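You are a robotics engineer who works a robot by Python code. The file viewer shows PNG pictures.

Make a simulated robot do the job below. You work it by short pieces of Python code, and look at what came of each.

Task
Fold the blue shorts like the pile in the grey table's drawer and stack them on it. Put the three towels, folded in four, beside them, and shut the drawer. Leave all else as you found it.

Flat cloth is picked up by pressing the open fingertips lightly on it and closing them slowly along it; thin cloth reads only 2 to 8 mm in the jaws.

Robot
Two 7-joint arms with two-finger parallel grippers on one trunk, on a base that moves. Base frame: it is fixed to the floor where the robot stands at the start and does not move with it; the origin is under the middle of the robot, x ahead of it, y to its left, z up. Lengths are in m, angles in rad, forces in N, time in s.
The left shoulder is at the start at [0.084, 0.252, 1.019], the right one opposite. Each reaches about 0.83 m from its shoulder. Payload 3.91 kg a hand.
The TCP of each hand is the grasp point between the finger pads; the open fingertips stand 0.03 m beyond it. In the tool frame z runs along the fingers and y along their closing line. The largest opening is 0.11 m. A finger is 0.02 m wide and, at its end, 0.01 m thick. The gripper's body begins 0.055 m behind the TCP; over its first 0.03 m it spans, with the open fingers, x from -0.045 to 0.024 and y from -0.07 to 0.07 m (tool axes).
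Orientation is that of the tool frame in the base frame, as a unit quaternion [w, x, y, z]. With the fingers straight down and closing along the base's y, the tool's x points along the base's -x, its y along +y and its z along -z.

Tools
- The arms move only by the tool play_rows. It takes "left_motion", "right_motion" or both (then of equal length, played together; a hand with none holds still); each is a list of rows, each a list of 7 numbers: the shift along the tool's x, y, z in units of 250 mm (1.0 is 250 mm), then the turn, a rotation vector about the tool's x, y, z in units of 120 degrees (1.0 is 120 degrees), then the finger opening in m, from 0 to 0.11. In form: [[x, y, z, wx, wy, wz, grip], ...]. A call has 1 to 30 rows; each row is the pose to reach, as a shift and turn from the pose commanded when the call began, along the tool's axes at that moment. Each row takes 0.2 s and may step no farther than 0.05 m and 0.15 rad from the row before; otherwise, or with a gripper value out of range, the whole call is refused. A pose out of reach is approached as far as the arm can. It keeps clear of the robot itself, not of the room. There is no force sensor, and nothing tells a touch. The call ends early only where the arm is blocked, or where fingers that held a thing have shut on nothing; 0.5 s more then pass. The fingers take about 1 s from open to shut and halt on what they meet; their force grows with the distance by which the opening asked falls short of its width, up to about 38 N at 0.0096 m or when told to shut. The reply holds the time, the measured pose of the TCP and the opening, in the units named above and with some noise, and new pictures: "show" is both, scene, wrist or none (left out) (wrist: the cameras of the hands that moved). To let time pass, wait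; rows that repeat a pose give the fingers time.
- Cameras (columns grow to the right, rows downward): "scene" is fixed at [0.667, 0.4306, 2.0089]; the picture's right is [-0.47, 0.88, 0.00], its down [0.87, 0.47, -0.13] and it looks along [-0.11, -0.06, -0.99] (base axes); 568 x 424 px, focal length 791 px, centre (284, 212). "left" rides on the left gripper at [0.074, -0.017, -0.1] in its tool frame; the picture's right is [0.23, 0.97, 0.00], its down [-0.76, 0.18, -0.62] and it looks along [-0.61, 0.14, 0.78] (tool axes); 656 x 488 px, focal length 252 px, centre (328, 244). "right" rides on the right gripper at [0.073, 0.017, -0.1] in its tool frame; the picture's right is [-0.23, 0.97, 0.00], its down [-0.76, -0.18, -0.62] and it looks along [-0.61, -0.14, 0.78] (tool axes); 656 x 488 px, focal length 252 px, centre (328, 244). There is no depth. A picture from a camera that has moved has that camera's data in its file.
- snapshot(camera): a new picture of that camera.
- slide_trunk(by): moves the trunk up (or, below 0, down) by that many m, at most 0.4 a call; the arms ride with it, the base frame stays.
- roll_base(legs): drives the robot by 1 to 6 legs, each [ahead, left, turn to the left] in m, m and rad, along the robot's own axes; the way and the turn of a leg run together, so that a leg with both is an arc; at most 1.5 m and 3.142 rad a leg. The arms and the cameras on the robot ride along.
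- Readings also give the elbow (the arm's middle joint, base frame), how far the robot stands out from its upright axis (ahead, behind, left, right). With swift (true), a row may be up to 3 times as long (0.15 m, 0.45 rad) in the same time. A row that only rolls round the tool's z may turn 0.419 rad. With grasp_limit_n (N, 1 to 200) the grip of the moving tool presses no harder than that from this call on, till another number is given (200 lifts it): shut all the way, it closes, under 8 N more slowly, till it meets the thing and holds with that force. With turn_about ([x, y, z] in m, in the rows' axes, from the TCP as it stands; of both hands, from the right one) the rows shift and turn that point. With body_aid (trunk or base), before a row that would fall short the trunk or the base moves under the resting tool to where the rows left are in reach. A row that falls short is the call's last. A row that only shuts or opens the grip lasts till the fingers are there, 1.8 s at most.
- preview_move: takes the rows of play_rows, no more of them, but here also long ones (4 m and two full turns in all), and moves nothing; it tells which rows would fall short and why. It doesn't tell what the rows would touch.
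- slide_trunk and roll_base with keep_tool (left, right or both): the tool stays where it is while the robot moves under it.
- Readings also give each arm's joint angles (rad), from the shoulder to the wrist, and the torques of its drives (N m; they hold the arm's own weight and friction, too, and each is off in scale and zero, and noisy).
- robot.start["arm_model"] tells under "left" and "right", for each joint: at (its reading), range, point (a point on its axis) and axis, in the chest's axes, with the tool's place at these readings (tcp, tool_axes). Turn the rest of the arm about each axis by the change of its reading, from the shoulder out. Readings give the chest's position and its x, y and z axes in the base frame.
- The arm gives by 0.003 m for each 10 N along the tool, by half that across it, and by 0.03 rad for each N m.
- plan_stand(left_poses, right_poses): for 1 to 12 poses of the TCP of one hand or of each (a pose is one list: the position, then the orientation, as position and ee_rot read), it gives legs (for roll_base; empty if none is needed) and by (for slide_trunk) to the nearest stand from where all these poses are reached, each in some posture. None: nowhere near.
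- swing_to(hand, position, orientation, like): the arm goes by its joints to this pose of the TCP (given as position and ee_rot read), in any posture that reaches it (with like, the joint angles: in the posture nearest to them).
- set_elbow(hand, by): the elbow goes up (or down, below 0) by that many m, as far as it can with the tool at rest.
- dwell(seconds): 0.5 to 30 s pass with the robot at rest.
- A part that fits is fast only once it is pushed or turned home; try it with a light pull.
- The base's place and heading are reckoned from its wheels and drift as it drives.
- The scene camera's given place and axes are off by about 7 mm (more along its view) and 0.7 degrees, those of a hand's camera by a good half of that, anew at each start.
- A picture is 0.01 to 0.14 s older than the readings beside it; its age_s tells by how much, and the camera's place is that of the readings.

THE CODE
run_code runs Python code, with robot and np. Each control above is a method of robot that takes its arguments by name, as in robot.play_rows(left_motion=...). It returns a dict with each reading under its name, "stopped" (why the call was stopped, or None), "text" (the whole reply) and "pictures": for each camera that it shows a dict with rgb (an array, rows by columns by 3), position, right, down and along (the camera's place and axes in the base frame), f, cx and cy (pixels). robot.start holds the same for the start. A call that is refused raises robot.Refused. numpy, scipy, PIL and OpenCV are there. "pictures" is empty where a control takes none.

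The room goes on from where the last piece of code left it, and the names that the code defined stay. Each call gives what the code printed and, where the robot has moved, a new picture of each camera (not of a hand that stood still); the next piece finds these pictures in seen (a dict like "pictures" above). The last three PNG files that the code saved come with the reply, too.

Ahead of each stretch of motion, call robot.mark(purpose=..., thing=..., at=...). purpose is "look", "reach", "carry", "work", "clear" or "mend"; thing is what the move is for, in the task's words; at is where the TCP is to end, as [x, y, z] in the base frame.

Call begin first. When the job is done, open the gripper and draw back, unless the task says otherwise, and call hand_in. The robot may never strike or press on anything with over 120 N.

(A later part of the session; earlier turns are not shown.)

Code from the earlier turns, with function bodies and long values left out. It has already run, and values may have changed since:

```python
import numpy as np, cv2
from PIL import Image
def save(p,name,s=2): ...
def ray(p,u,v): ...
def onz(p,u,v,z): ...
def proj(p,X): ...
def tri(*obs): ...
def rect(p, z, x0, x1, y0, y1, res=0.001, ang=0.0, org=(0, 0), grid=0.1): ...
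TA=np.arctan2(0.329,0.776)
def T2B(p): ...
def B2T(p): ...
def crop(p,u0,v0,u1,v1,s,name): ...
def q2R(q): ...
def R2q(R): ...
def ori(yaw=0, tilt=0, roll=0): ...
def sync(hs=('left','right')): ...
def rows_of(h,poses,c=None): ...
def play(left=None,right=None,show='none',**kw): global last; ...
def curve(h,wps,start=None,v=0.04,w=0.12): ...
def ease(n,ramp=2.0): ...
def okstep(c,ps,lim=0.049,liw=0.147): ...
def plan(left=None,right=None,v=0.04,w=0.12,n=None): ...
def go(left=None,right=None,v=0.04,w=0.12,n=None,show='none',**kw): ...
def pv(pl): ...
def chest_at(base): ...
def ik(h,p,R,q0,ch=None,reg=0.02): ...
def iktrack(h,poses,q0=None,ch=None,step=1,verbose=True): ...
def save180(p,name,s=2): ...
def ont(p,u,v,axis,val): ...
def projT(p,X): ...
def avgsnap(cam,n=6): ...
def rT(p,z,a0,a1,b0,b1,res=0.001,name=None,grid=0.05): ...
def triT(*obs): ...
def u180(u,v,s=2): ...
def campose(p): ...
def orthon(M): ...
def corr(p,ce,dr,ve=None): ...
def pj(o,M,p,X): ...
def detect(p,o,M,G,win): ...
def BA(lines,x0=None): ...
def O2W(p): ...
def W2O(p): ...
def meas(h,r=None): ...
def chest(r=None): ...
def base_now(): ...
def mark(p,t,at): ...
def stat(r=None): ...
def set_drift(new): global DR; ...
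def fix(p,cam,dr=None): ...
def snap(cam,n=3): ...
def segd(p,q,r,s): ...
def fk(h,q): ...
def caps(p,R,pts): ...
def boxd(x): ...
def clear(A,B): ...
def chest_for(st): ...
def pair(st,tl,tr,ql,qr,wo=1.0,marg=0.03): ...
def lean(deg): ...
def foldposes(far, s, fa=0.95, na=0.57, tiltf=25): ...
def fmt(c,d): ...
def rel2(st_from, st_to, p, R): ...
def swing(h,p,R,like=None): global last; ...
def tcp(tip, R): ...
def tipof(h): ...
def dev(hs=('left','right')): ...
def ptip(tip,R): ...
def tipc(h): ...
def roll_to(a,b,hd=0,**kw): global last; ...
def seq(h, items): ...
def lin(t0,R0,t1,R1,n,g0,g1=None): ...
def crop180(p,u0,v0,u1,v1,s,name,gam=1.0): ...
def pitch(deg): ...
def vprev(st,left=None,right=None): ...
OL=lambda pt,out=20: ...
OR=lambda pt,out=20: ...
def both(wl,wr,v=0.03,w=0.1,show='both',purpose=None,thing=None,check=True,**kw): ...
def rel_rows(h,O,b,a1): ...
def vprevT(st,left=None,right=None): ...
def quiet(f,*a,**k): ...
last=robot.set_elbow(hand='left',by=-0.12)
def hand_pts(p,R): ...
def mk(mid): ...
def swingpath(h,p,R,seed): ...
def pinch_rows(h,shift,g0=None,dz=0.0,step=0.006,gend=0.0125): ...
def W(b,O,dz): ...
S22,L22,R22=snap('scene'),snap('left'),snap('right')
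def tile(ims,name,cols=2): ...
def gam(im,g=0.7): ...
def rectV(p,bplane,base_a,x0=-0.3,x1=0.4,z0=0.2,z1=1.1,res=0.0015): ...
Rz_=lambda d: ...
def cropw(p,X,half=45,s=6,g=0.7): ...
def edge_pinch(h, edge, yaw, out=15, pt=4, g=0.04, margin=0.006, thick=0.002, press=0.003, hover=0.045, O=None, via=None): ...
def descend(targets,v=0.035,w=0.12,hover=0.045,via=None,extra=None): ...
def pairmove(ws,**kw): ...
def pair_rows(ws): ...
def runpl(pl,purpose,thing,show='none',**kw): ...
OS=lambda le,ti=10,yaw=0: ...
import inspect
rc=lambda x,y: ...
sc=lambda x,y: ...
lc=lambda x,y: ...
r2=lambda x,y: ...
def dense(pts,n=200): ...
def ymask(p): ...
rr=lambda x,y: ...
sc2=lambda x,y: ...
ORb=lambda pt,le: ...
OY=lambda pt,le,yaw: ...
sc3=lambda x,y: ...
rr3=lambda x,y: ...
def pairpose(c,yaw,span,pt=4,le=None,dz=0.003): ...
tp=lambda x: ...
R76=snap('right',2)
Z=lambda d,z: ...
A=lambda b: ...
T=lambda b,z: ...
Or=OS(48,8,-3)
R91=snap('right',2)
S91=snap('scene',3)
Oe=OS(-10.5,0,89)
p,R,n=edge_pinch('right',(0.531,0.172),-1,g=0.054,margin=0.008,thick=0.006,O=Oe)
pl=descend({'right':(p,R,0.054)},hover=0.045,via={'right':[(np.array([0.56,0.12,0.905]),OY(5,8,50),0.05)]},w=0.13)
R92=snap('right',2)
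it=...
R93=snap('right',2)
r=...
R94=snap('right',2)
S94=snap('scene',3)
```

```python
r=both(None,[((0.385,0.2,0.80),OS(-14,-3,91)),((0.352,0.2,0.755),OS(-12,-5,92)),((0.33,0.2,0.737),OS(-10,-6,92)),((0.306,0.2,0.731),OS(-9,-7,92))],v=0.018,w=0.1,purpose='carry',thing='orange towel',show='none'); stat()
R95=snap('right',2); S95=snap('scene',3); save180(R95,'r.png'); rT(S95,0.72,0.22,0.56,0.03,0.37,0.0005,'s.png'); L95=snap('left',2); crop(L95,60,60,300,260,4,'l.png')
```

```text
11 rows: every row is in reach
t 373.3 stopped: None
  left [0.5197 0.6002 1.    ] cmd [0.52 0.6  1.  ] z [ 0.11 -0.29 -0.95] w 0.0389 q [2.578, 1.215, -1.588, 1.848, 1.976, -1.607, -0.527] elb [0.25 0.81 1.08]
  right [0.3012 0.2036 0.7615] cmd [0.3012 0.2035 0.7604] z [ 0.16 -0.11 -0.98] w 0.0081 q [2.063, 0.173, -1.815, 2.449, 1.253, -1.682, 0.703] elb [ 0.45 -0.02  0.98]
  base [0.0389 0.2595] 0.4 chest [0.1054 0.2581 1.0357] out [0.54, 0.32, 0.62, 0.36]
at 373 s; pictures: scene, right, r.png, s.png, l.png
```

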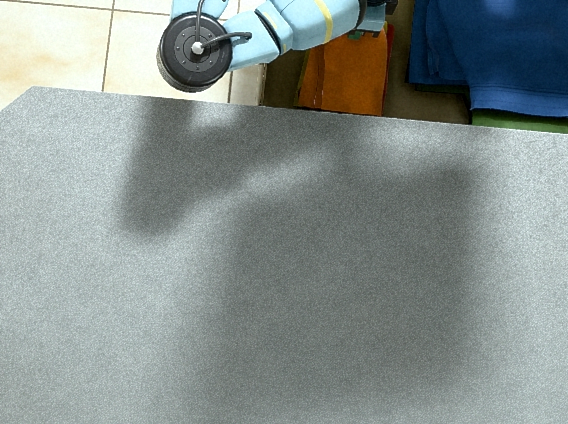

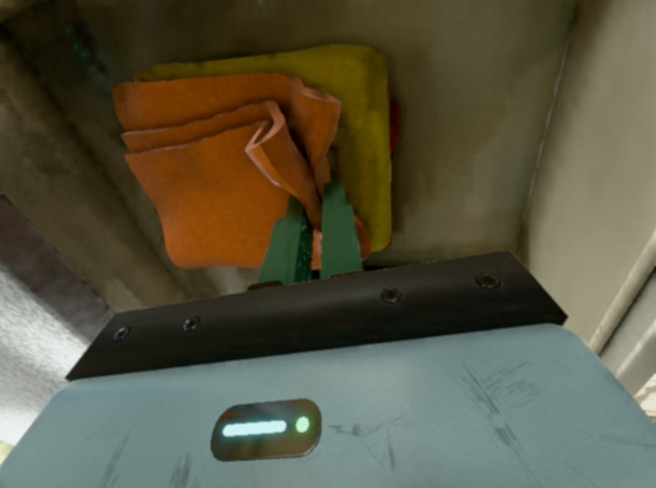

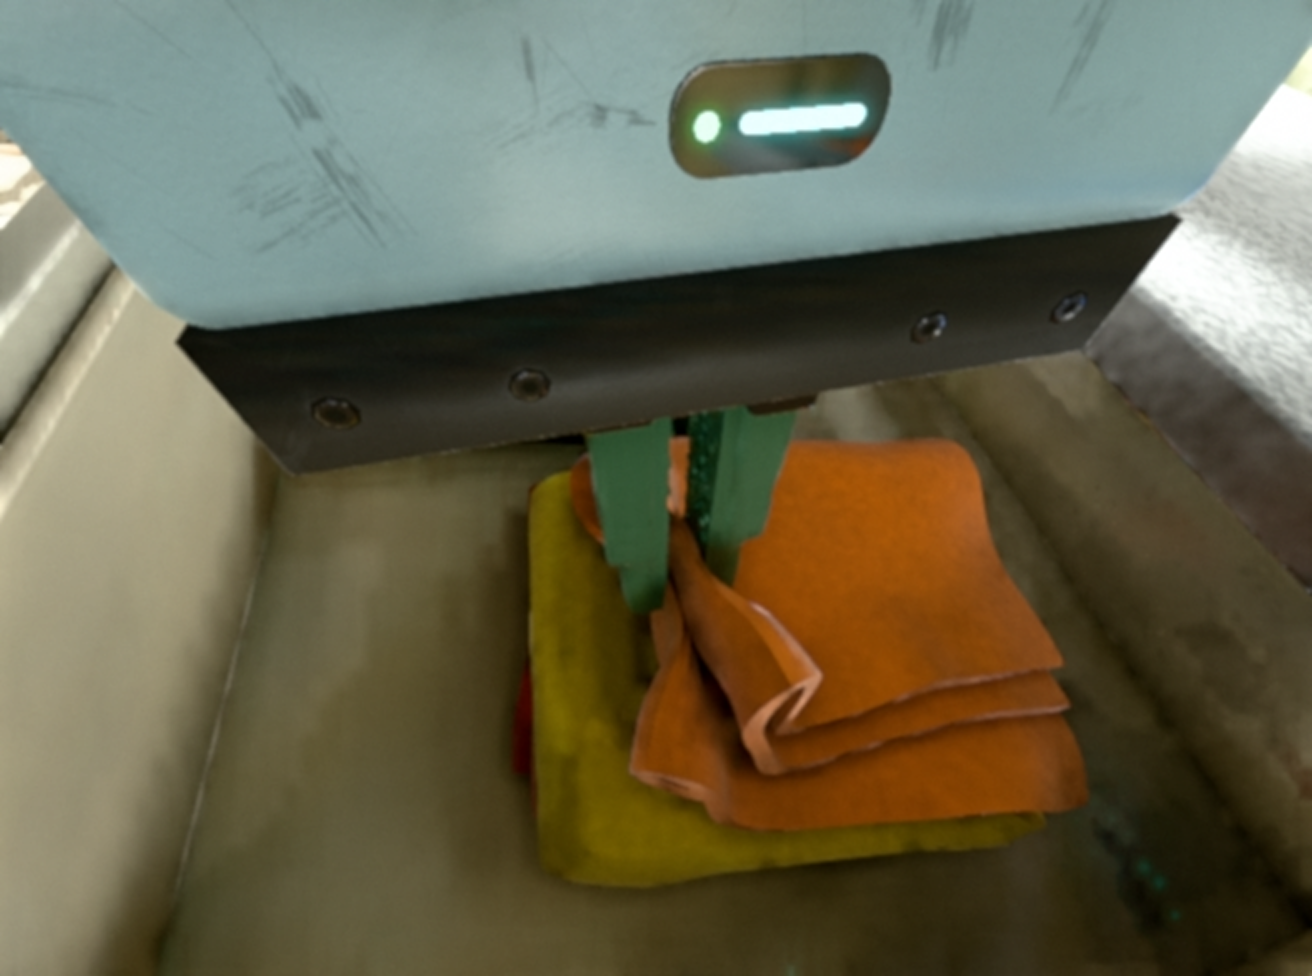

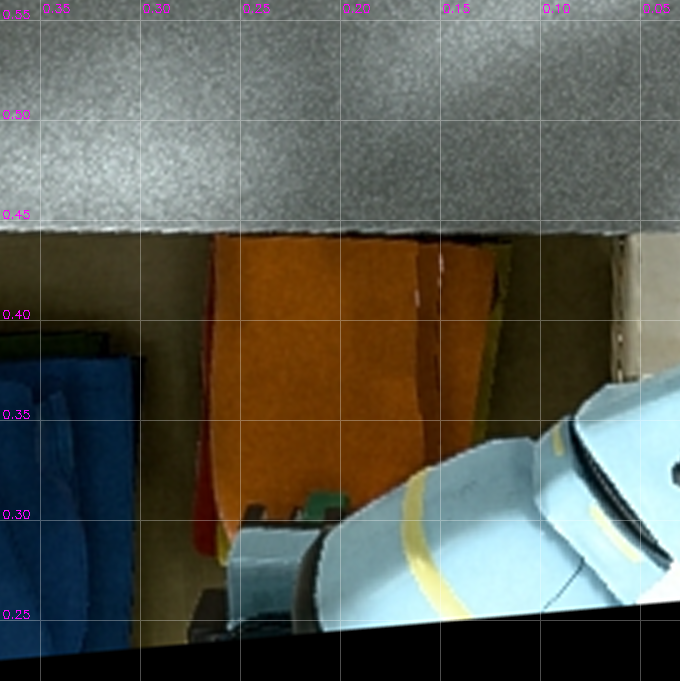

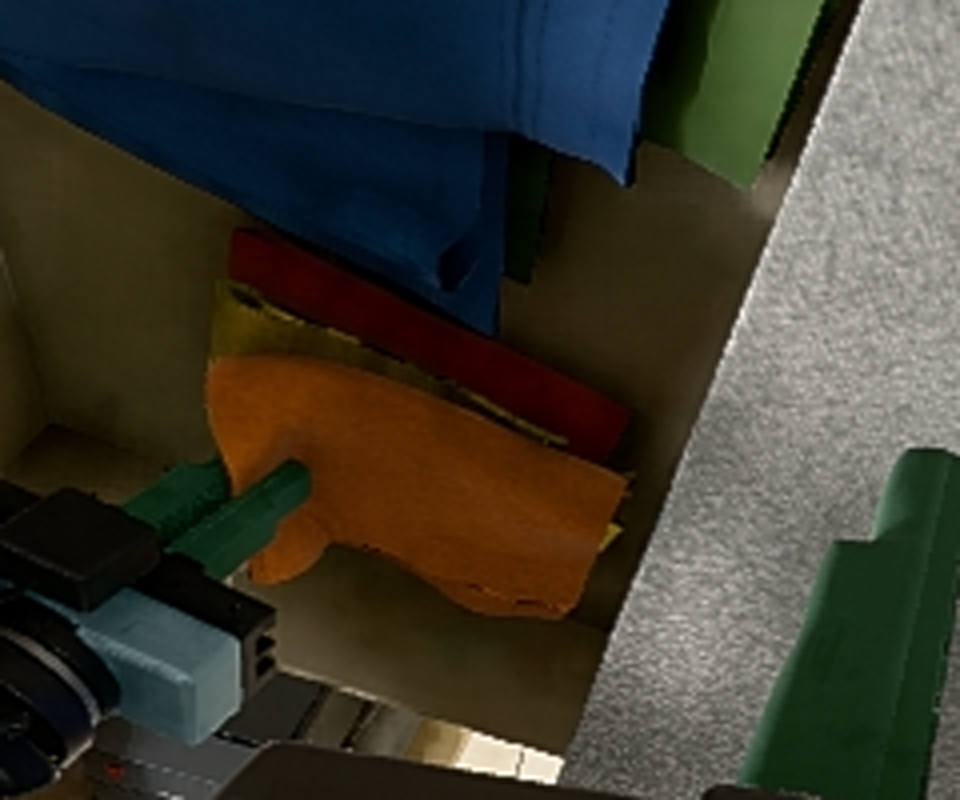

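```python
it=[((0.303,0.199,0.725),OS(-9,-7,92),0.0),((0.301,0.199,0.724),OS(-8,-7,92),0.02),((0.30,0.199,0.725),OS(-7,-7,92),0.03),((0.29,0.199,0.731),OS(-5,-7,92),0.032),((0.278,0.199,0.74),OS(-2,-7,92),0.032),((0.274,0.199,0.755),OS(0,-7,92),0.034),((0.283,0.198,0.785),OS(0,-7,92),0.04)]
it+=lin((0.283,0.198,0.785),OS(0,-7,92),(0.37,0.17,0.87),OS(0,-3,88),4,0.04)
r=runpl({'right':seq('right',it)},'clear','orange towel'); stat()
R96=snap('right',3); S96=snap('scene',3); save180(R96,'r.png'); rT(R96,0.725,0.22,0.50,0.05,0.33,0.0005,'rr.png'); L96=snap('left',3); crop(L96,60,60,300,260,4,'l.png')
```

```text
11 rows: every row is in reach
t 376.1 stopped: None
  left [0.5196 0.6004 0.9998] cmd [0.52 0.6  1.  ] z [ 0.11 -0.29 -0.95] w 0.0389 q [2.578, 1.215, -1.588, 1.848, 1.976, -1.607, -0.527] elb [0.25 0.81 1.08]
  right [0.3701 0.1721 0.9009] cmd [0.3701 0.1716 0.9   ] z [-0.01 -0.05 -1.  ] w 0.0396 q [2.222, 0.469, -1.375, 2.321, 1.775, -1.747, 0.335] elb [ 0.43 -0.12  1.05]
  base [0.0389 0.2595] 0.4 chest [0.1053 0.2582 1.0357] out [0.54, 0.32, 0.62, 0.44]
at 376 s; pictures: scene, right, r.png, rr.png, l.png
```

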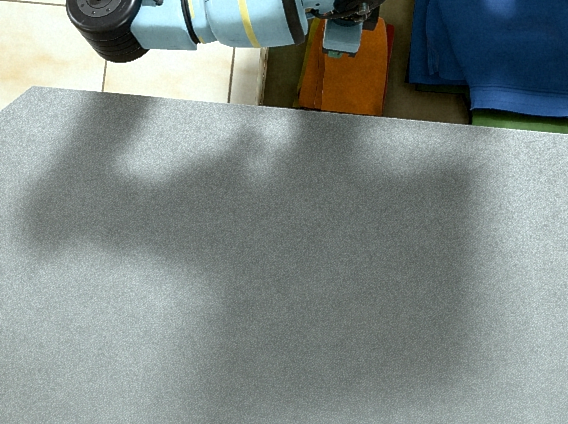

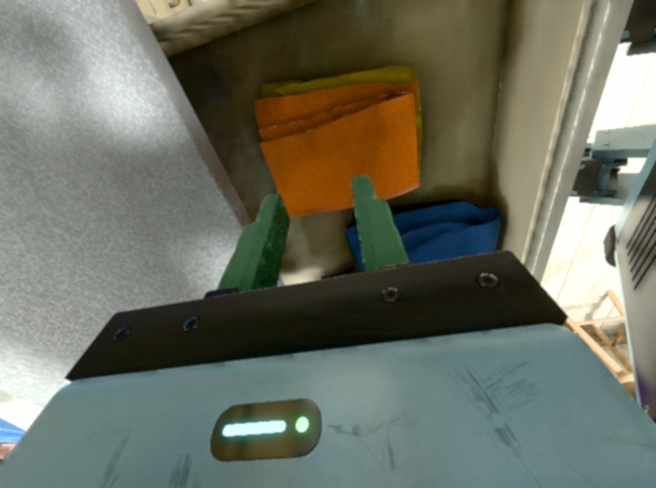

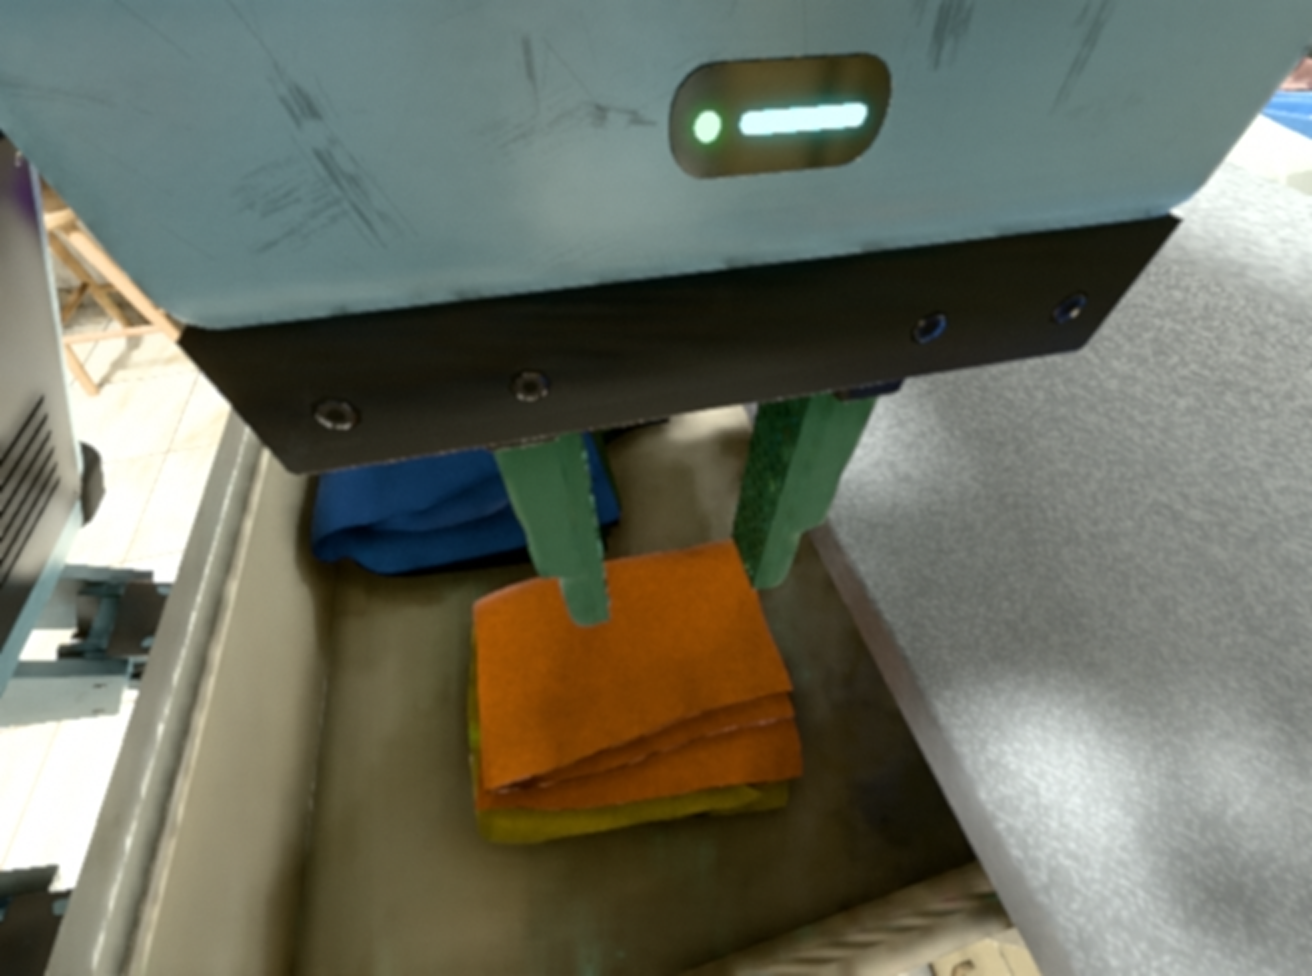

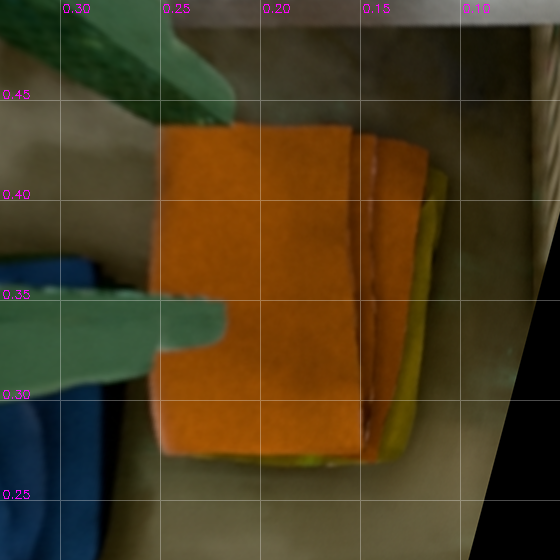

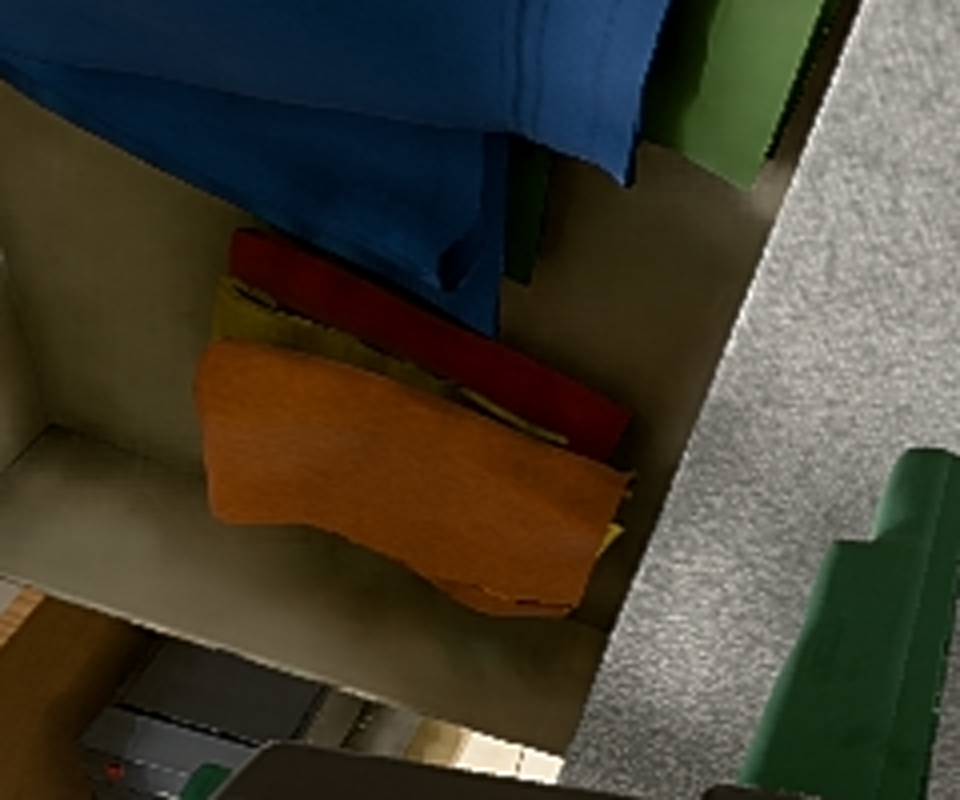

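```python
lc4=lambda x,y:(60+x/4,60+y/4)
print('near right top',triT((R96,*r2(485,788)),(L96,*lc4(215,518))))
print('far right top',triT((R96,*r2(791,690)),(L96,*lc4(572,605))))
print('far left',triT((R96,*r2(735,543)),(L96,*lc4(622,485))))
print('near left',triT((R96,*r2(474,605)),(L96,*lc4(197,375))))
# underside of table edge seen from inside the drawer
for uv in ((1312,590),(1200,470),(1085,352)): print('edge underside',ont(R95,*r2(*uv),0,0.464))
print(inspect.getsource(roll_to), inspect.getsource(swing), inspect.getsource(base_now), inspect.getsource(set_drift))
print(gam)
Image.fromarray(gam(cv2.resize(R95['rgb'][::-1,::-1][130:440,420:656],None,fx=3,fy=3,interpolation=cv2.INTER_CUBIC),0.6)).save('r.png')
```

```text
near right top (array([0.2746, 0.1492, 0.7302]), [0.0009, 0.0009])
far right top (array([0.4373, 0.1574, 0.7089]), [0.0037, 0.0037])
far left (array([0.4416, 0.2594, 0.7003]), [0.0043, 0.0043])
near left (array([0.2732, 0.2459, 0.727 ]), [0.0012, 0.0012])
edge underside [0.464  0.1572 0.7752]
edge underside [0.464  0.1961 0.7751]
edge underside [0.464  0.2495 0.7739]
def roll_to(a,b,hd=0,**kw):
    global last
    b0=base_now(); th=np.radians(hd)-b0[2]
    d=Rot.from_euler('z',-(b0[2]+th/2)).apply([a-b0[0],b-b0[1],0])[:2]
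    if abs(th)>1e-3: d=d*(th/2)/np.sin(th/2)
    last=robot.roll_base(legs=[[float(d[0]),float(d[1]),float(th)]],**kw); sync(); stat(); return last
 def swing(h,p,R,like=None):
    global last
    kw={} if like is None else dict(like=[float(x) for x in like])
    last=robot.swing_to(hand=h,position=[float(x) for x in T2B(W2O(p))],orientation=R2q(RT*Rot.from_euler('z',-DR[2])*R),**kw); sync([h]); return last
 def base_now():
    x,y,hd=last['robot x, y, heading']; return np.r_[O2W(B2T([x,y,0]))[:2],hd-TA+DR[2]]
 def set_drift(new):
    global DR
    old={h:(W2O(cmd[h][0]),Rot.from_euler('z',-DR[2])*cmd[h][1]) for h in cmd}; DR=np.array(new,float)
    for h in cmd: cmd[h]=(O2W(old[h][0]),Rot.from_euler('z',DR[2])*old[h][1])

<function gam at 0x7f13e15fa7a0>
at 376 s; pictures: r.png
```

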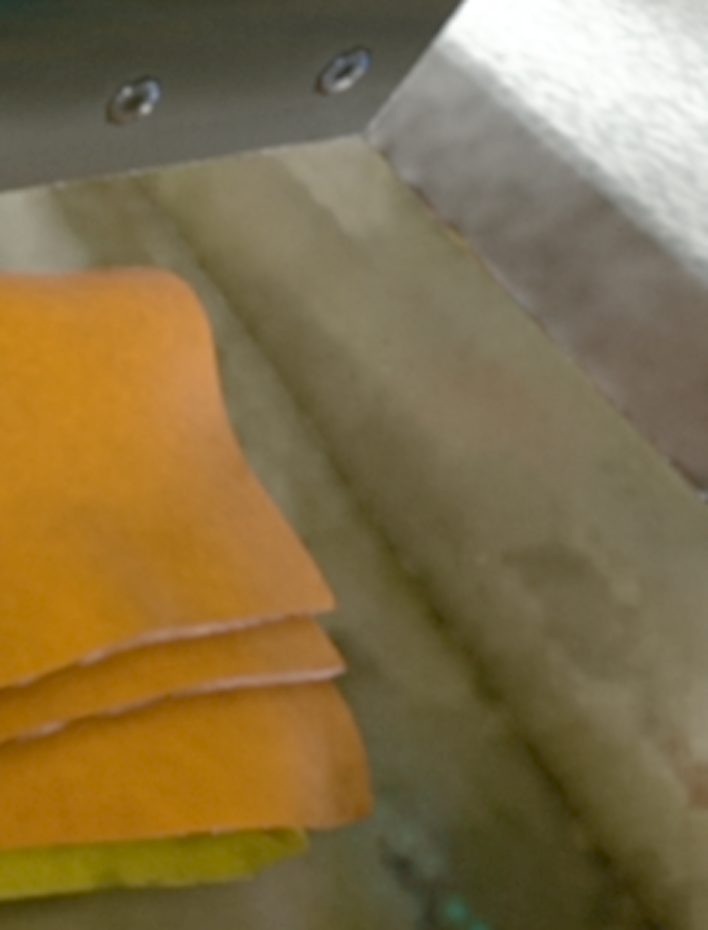

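```python
for k,v in list(globals().items()):
    if isinstance(v,dict) and 'robot x, y, heading' in v:
        x,y,hd=v['robot x, y, heading']; print(k,B2T([x,y,0]).round(3),round(np.degrees(hd-TA),1))
pos=[]
for k,v in list(globals().items()):
    if isinstance(v,dict) and 'rgb' in v and 'position' in v:
        P=B2T(v['position']); 
        if P[0]<0.2: pos.append((k,P.round(2),B2T(v['along']).round(2)))
print(pos)
```

```text
last [0.047 0.261 0.   ] 0.1
r [0.047 0.261 0.   ] 0.1
[('L1', array([0.14, 0.53, 1.04]), array([ 0.61,  0.14, -0.78])), ('R1', array([0.04, 0.15, 1.14]), array([ 0.6 , -0.15, -0.78])), ('R4', array([0.04, 0.15, 1.14]), array([ 0.6 , -0.15, -0.78])), ('R5', array([0.13, 0.27, 1.01]), array([ 0.86,  0.23, -0.45])), ('L4f', array([0.09, 0.43, 0.73]), array([ 0.79, -0.59, -0.17])), ('L22', array([0.18, 0.68, 0.96]), array([ 0.14, -0.79, -0.6 ])), ('R22', array([0.18, 0.27, 0.96]), array([ 0.14,  0.79, -0.6 ]))]
at 376 s; pictures: none, as the robot has not moved
```

```python
ims=[rT(x,0.0,-1.0,0.4,-0.5,1.1,0.0028,grid=0.2) for x in (R96,R76,R22,L22)]
tile(ims,'fl.png')
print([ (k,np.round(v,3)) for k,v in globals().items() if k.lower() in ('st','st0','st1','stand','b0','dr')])
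```

```text
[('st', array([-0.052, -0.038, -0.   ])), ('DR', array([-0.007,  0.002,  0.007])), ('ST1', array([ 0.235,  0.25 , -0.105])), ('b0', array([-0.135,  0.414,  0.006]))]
at 376 s; pictures: fl.png
```

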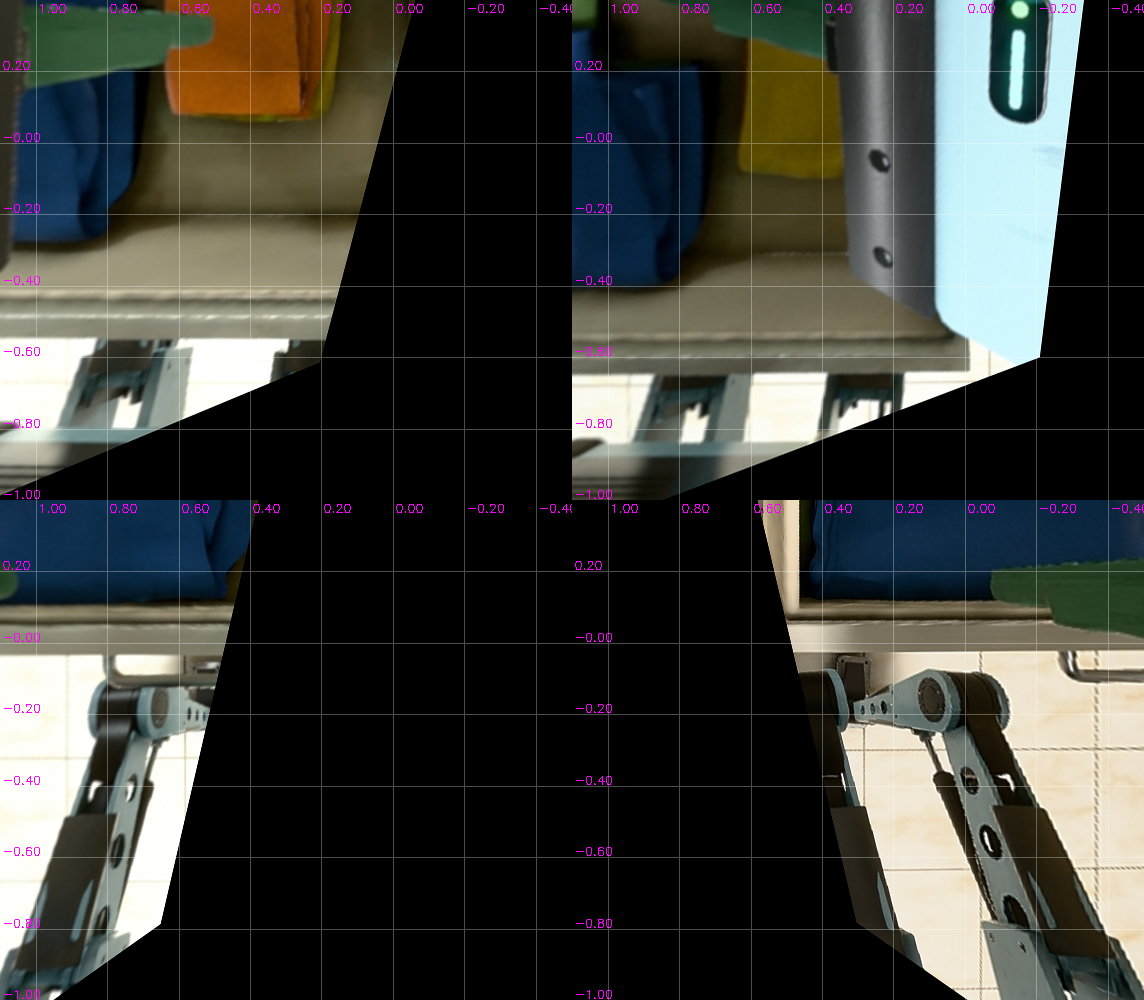

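```python
b0=base_now(); q0=np.array(last[[k for k in last if k.startswith('right') and 'angle' in k][0]])
def pushway(a0,bb=0.2):
    return [((0.09,bb,0.815),ori(40,22,0)),((0.105,bb,0.735),ori(8,36,0)),((0.135,bb,0.712),ori(0,40,0)),((0.30,bb,0.712),ori(0,48,0)),((0.477,bb,0.712),ori(0,55,0))]
for a0 in (-0.17,-0.22,-0.27):
    st=np.array([a0,b0[1],b0[2]])
    print(a0,quiet(vprevT,st,right=[(ptip(t,R),R) for t,R in pushway(a0)]))
```

```text
-0.17 right hand: rows 4..17 (row 4: joint 4 at its end; short by 0.011 m and 0.087 rad; another posture of the arm reaches the las
-0.22 right hand: rows 5..15 (row 5: joint 4 at its end; short by 0.004 m and 0.052 rad; another posture of the arm reaches the las
-0.27 right hand: rows 9..12 (row 9: joint 4 at its end; short by 0.015 m and 0.14 rad; another posture of the arm reaches the last
at 376 s; pictures: scene
```

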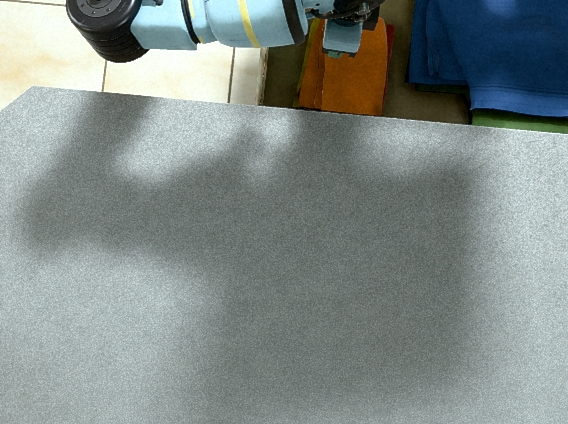

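```python
def pushway(bb=0.235):
    return [((0.10,0.21,0.83),ori(42,6,0)),((0.103,bb,0.755),ori(8,12,0)),((0.125,bb,0.718),ori(0,15,0)),((0.30,bb,0.715),ori(0,36,0)),((0.477,bb,0.712),ori(0,55,0))]
for a0 in (-0.16,-0.20,-0.24):
    st=np.array([a0,b0[1],b0[2]])
    print(a0,quiet(vprevT,st,right=[(ptip(t,R),R) for t,R in pushway()]))
```

```text
-0.16 right hand: rows 5..14 (row 5: the arm would meet the robot's body; short by 0.008 m and 0.07 rad; another posture of the arm
-0.2 OK
-0.24 OK
at 376 s; pictures: scene
```

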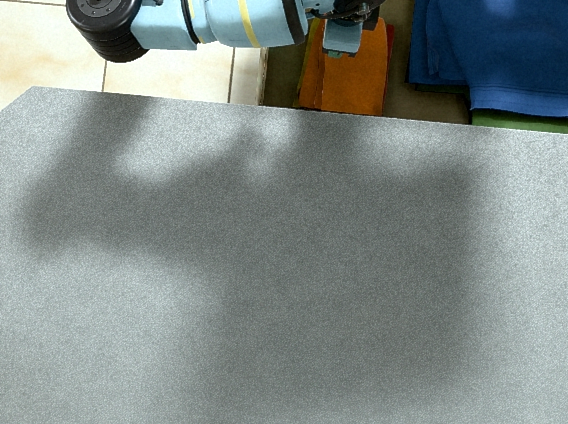

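```python
mark('reach','drawer',np.array([0.11,0.17,0.90]))
r=roll_to(-0.22,b0[1],np.degrees(b0[2])); print(r['stopped'])
R97=snap('right',3); L97=snap('left',3); S97=snap('scene',4)
save180(R97,'r.png'); save180(L97,'l.png'); rT(S97,0.72,0.2,0.5,0.03,0.65,0.0006,'s.png')
```

```text
t 378.3 stopped: None
  left [0.2568 0.6038 1.0002] cmd [0.2568 0.6038 1.0002] z [ 0.11 -0.29 -0.95] w 0.0389 q [2.578, 1.215, -1.588, 1.848, 1.976, -1.607, -0.527] elb [-0.01  0.81  1.08]
  right [0.1086 0.175  0.901 ] cmd [0.1086 0.175  0.901 ] z [ 0.   -0.05 -1.  ] w 0.0396 q [2.224, 0.468, -1.375, 2.325, 1.77, -1.747, 0.342] elb [ 0.17 -0.11  1.05]
  base [-0.2234  0.2565] 0.8 chest [-0.1559  0.2598  1.0356] out [0.54, 0.32, 0.62, 0.44]
None
at 378 s; pictures: scene, right, left, r.png, l.png, s.png
```

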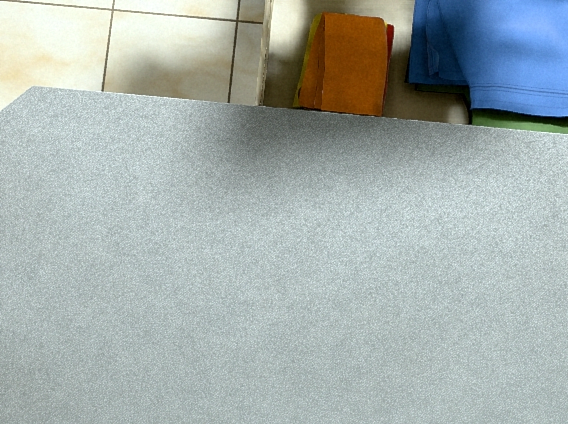

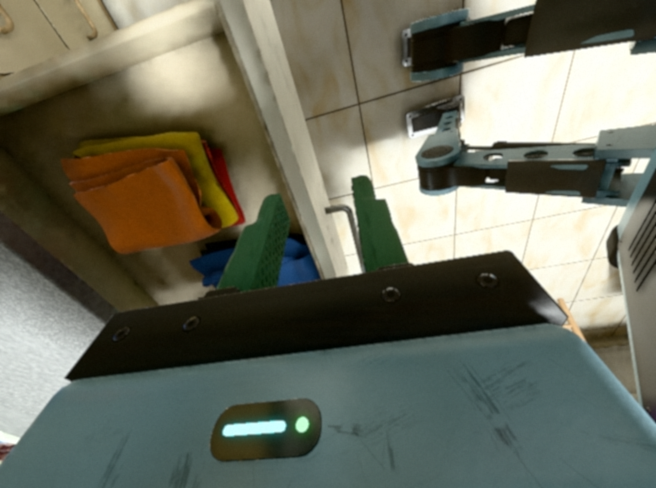

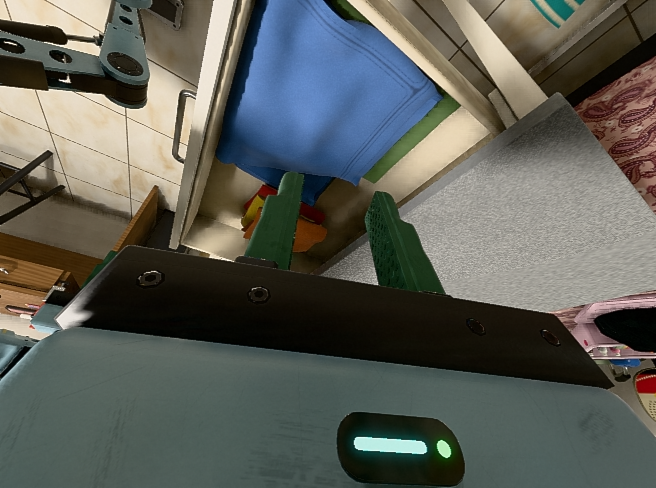

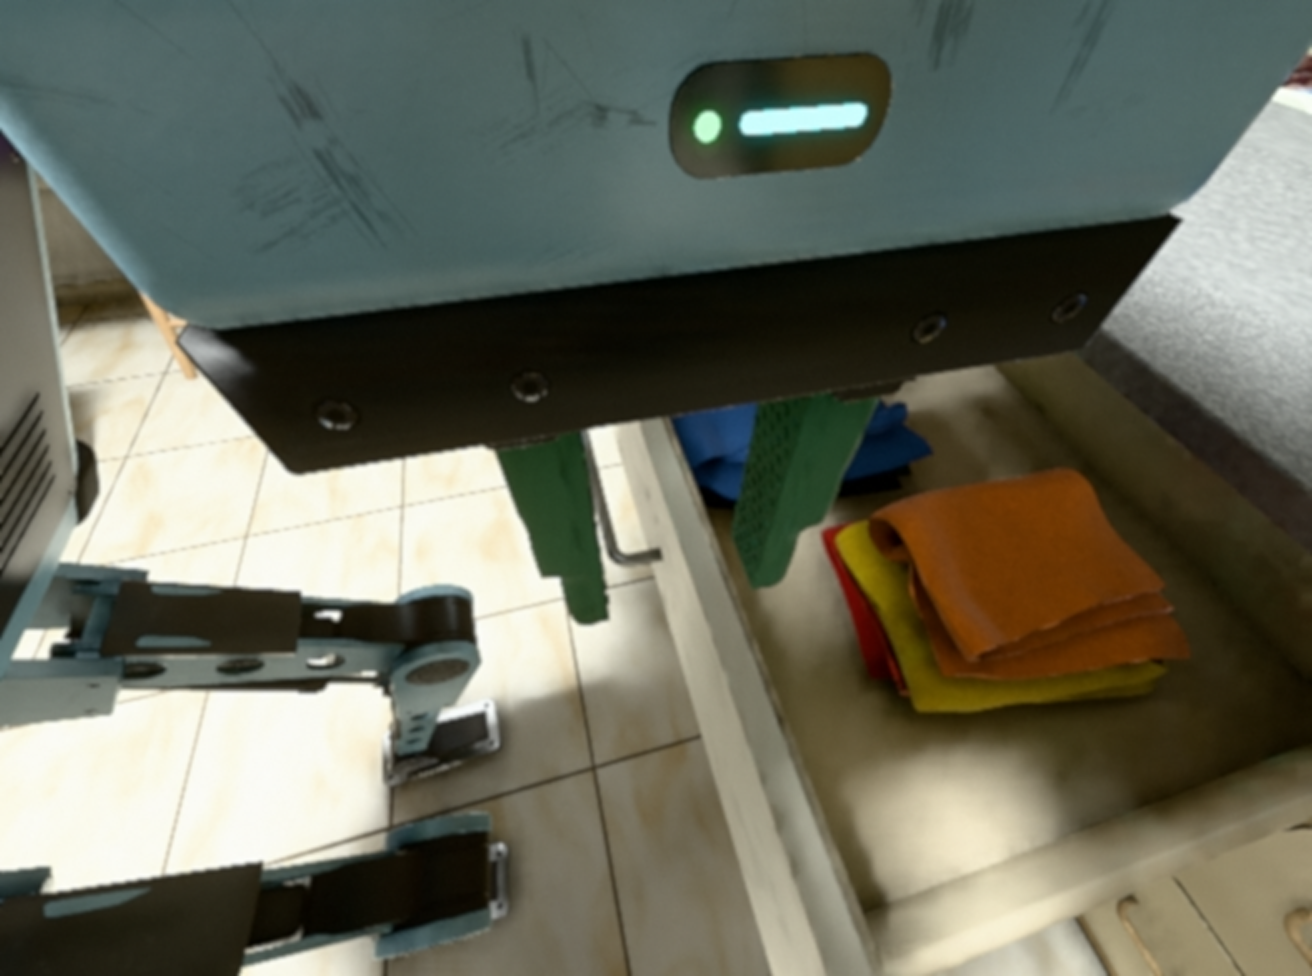

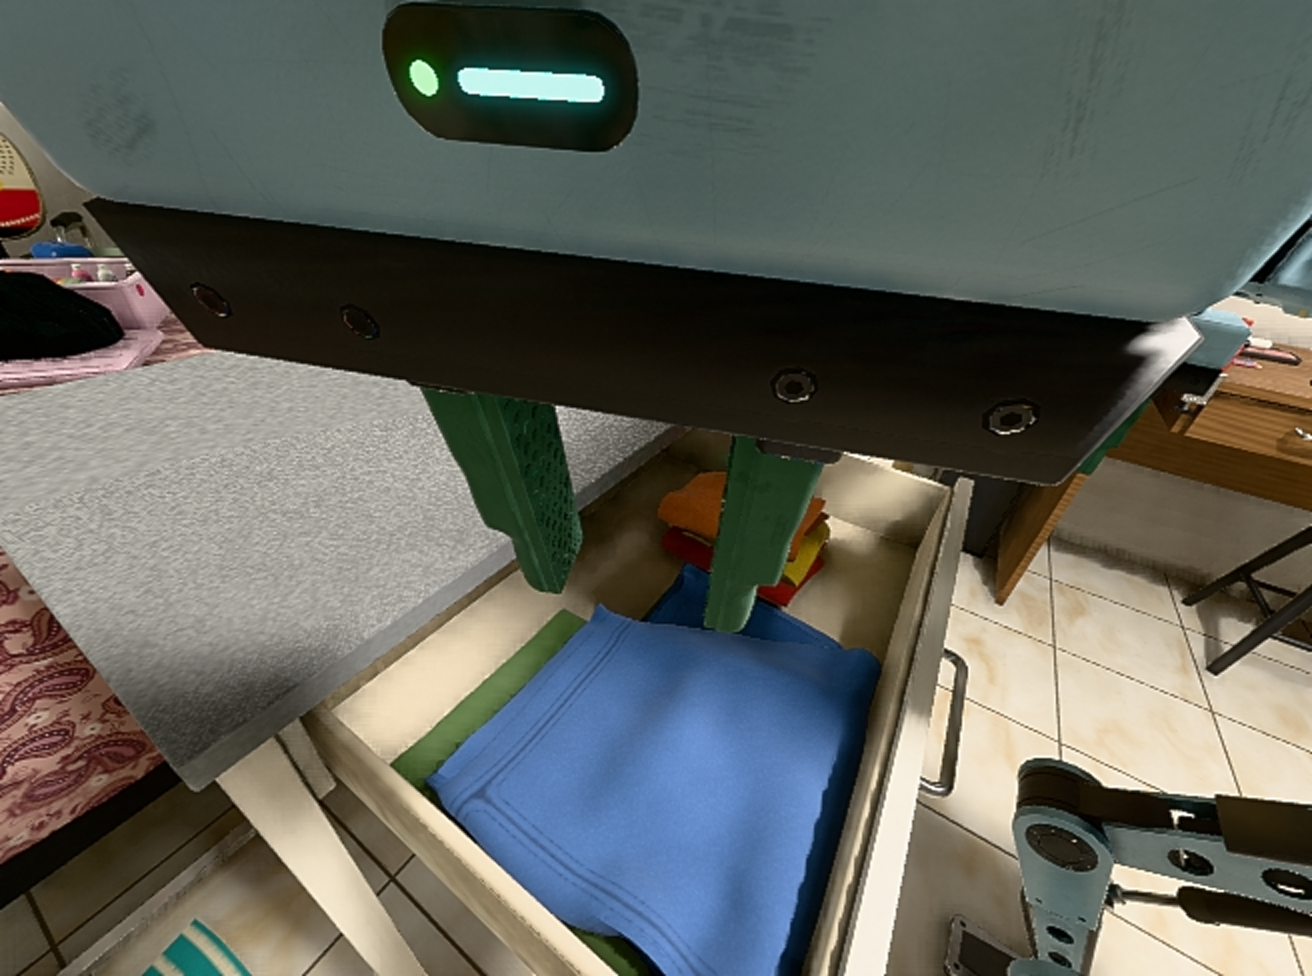

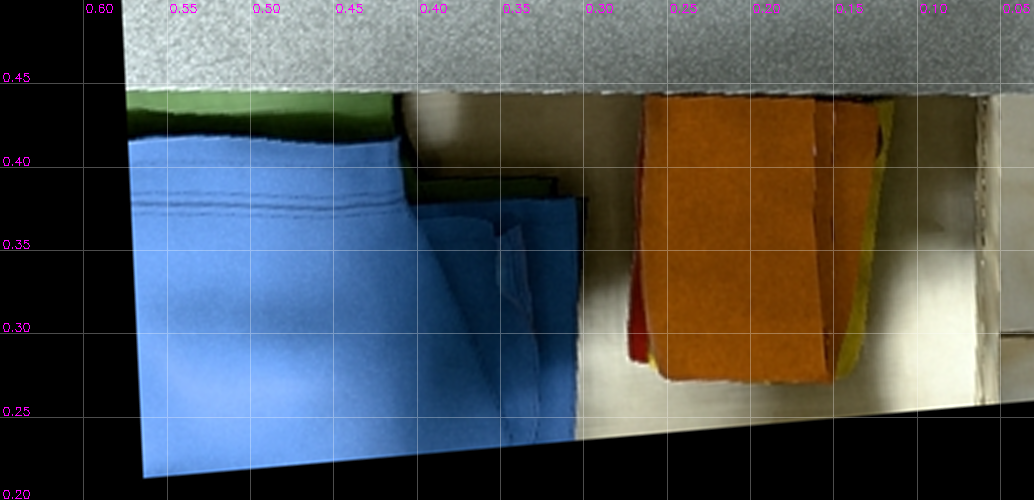

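```python
for uv in ((187,773),(330,672),(500,549),(660,432)): print('table edge',ont(L97,*r2(*uv),2,0.80))
print('R table edge',ont(R97,*r2(1312,478),2,0.797),ont(R97,*r2(1120,318),2,0.797))
for uv in ((640,430),(700,600),(808,970)): print('panel top outer',ont(R97,*r2(*uv),2,0.77))
print('handle foot',triT((R97,*r2(660,553)),(L97,*r2(943,653))))
for uv in ((655,575),(700,735),(768,970)): print('panel bottom',ont(R97,*r2(*uv),0,0.135))
crop180(R97,230,0,380,290,4,'r.png')
```

```text
table edge [0.4463 0.6981 0.8   ]
table edge [0.4461 0.628  0.8   ]
table edge [0.4481 0.4937 0.8   ]
table edge [0.4534 0.249  0.8   ]
R table edge [0.4645 0.1755 0.797 ] [0.4731 0.3158 0.797 ]
panel top outer [0.1328 0.32   0.77  ]
panel top outer [0.1351 0.201  0.77  ]
panel top outer [0.1303 0.0625 0.77  ]
handle foot (array([0.1239, 0.2726, 0.6953]), [0.0104, 0.0104])
panel bottom [0.135  0.2861 0.6287]
panel bottom [0.135  0.1625 0.6261]
panel bottom [0.135  0.0413 0.6315]
at 378 s; pictures: r.png
```

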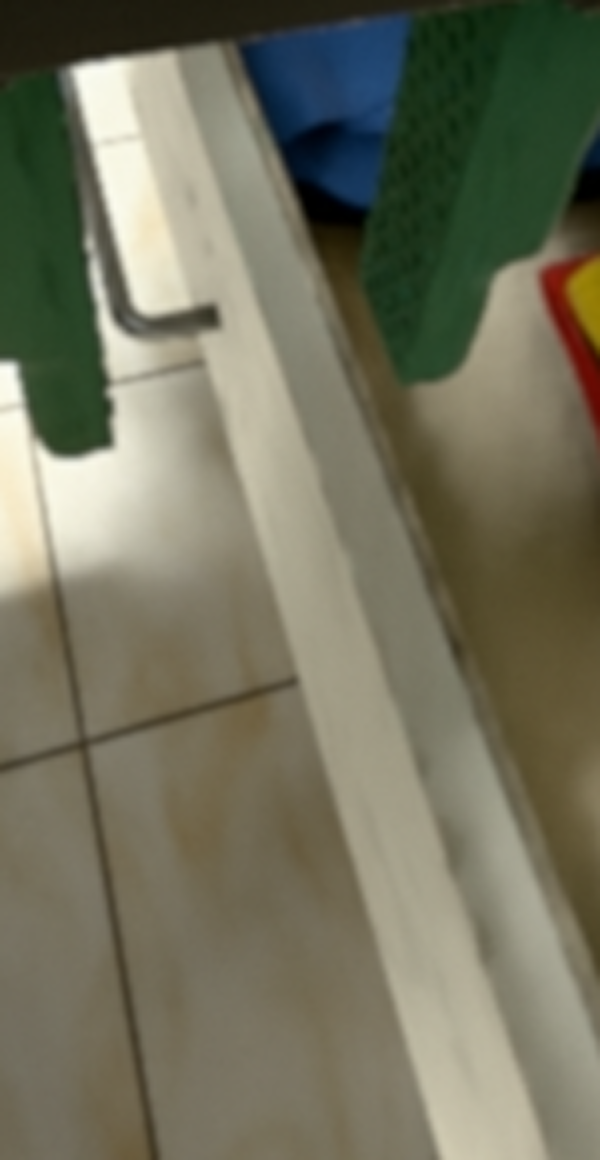

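```python
bb=0.23
wa=[((0.095,0.205,0.825),ori(42,6,0),0.025),((0.098,bb,0.755),ori(8,12,0),0.015),((0.112,bb,0.718),ori(0,15,0),0.015)]
r=both(None,wa,v=0.03,w=0.13,purpose='reach',thing='drawer',show='none')
if r and not r['stopped']:
    dev(('right',))
    r=both(None,[((0.28,bb,0.715),ori(0,34,0),0.015),((0.44,bb,0.712),ori(0,54,0),0.015)],v=0.022,w=0.1,purpose='work',thing='drawer',show='none'); dev(('right',)); stat()
R98=snap('right',3); L98=snap('left',3); S98=snap('scene',2)
save180(R98,'r.png'); save180(L98,'l.png')
```

```text
14 rows: every row is in reach
right tip [0.1121 0.2303 0.7154] dev mm [ 0.1  0.3 -0.6] rot [ 0.001 -0.     0.002] w 0.0166 tq [11.23, -0.76, 7.48, 1.43, -0.33, -0.2, -0.12]
16 rows: every row is in reach
right tip [0.4396 0.2303 0.7059] dev mm [-0.4  0.2  0.4] rot [ 0.002 -0.001  0.005] w 0.0137 tq [16.96, -0.51, 8.48, -0.22, -1.11, -0.32, -0.05]
t 385.1 stopped: None
  left [0.2565 0.6038 1.    ] cmd [0.2568 0.6038 1.0002] z [ 0.11 -0.29 -0.95] w 0.0389 q [2.576, 1.215, -1.588, 1.848, 1.976, -1.607, -0.527] elb [-0.01  0.81  1.08]
  right [0.4154 0.2302 0.73  ] cmd [0.4157 0.23   0.7296] z [ 0.81  0.01 -0.59] w 0.0137 q [2.014, 0.248, -1.929, 1.587, 0.379, -1.213, 1.808] elb [ 0.19 -0.04  0.96]
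  base [-0.2238  0.2565] 0.8 chest [-0.1563  0.2597  1.0358] out [0.67, 0.32, 0.62, 0.38]
at 385 s; pictures: scene, right, r.png, l.png
```

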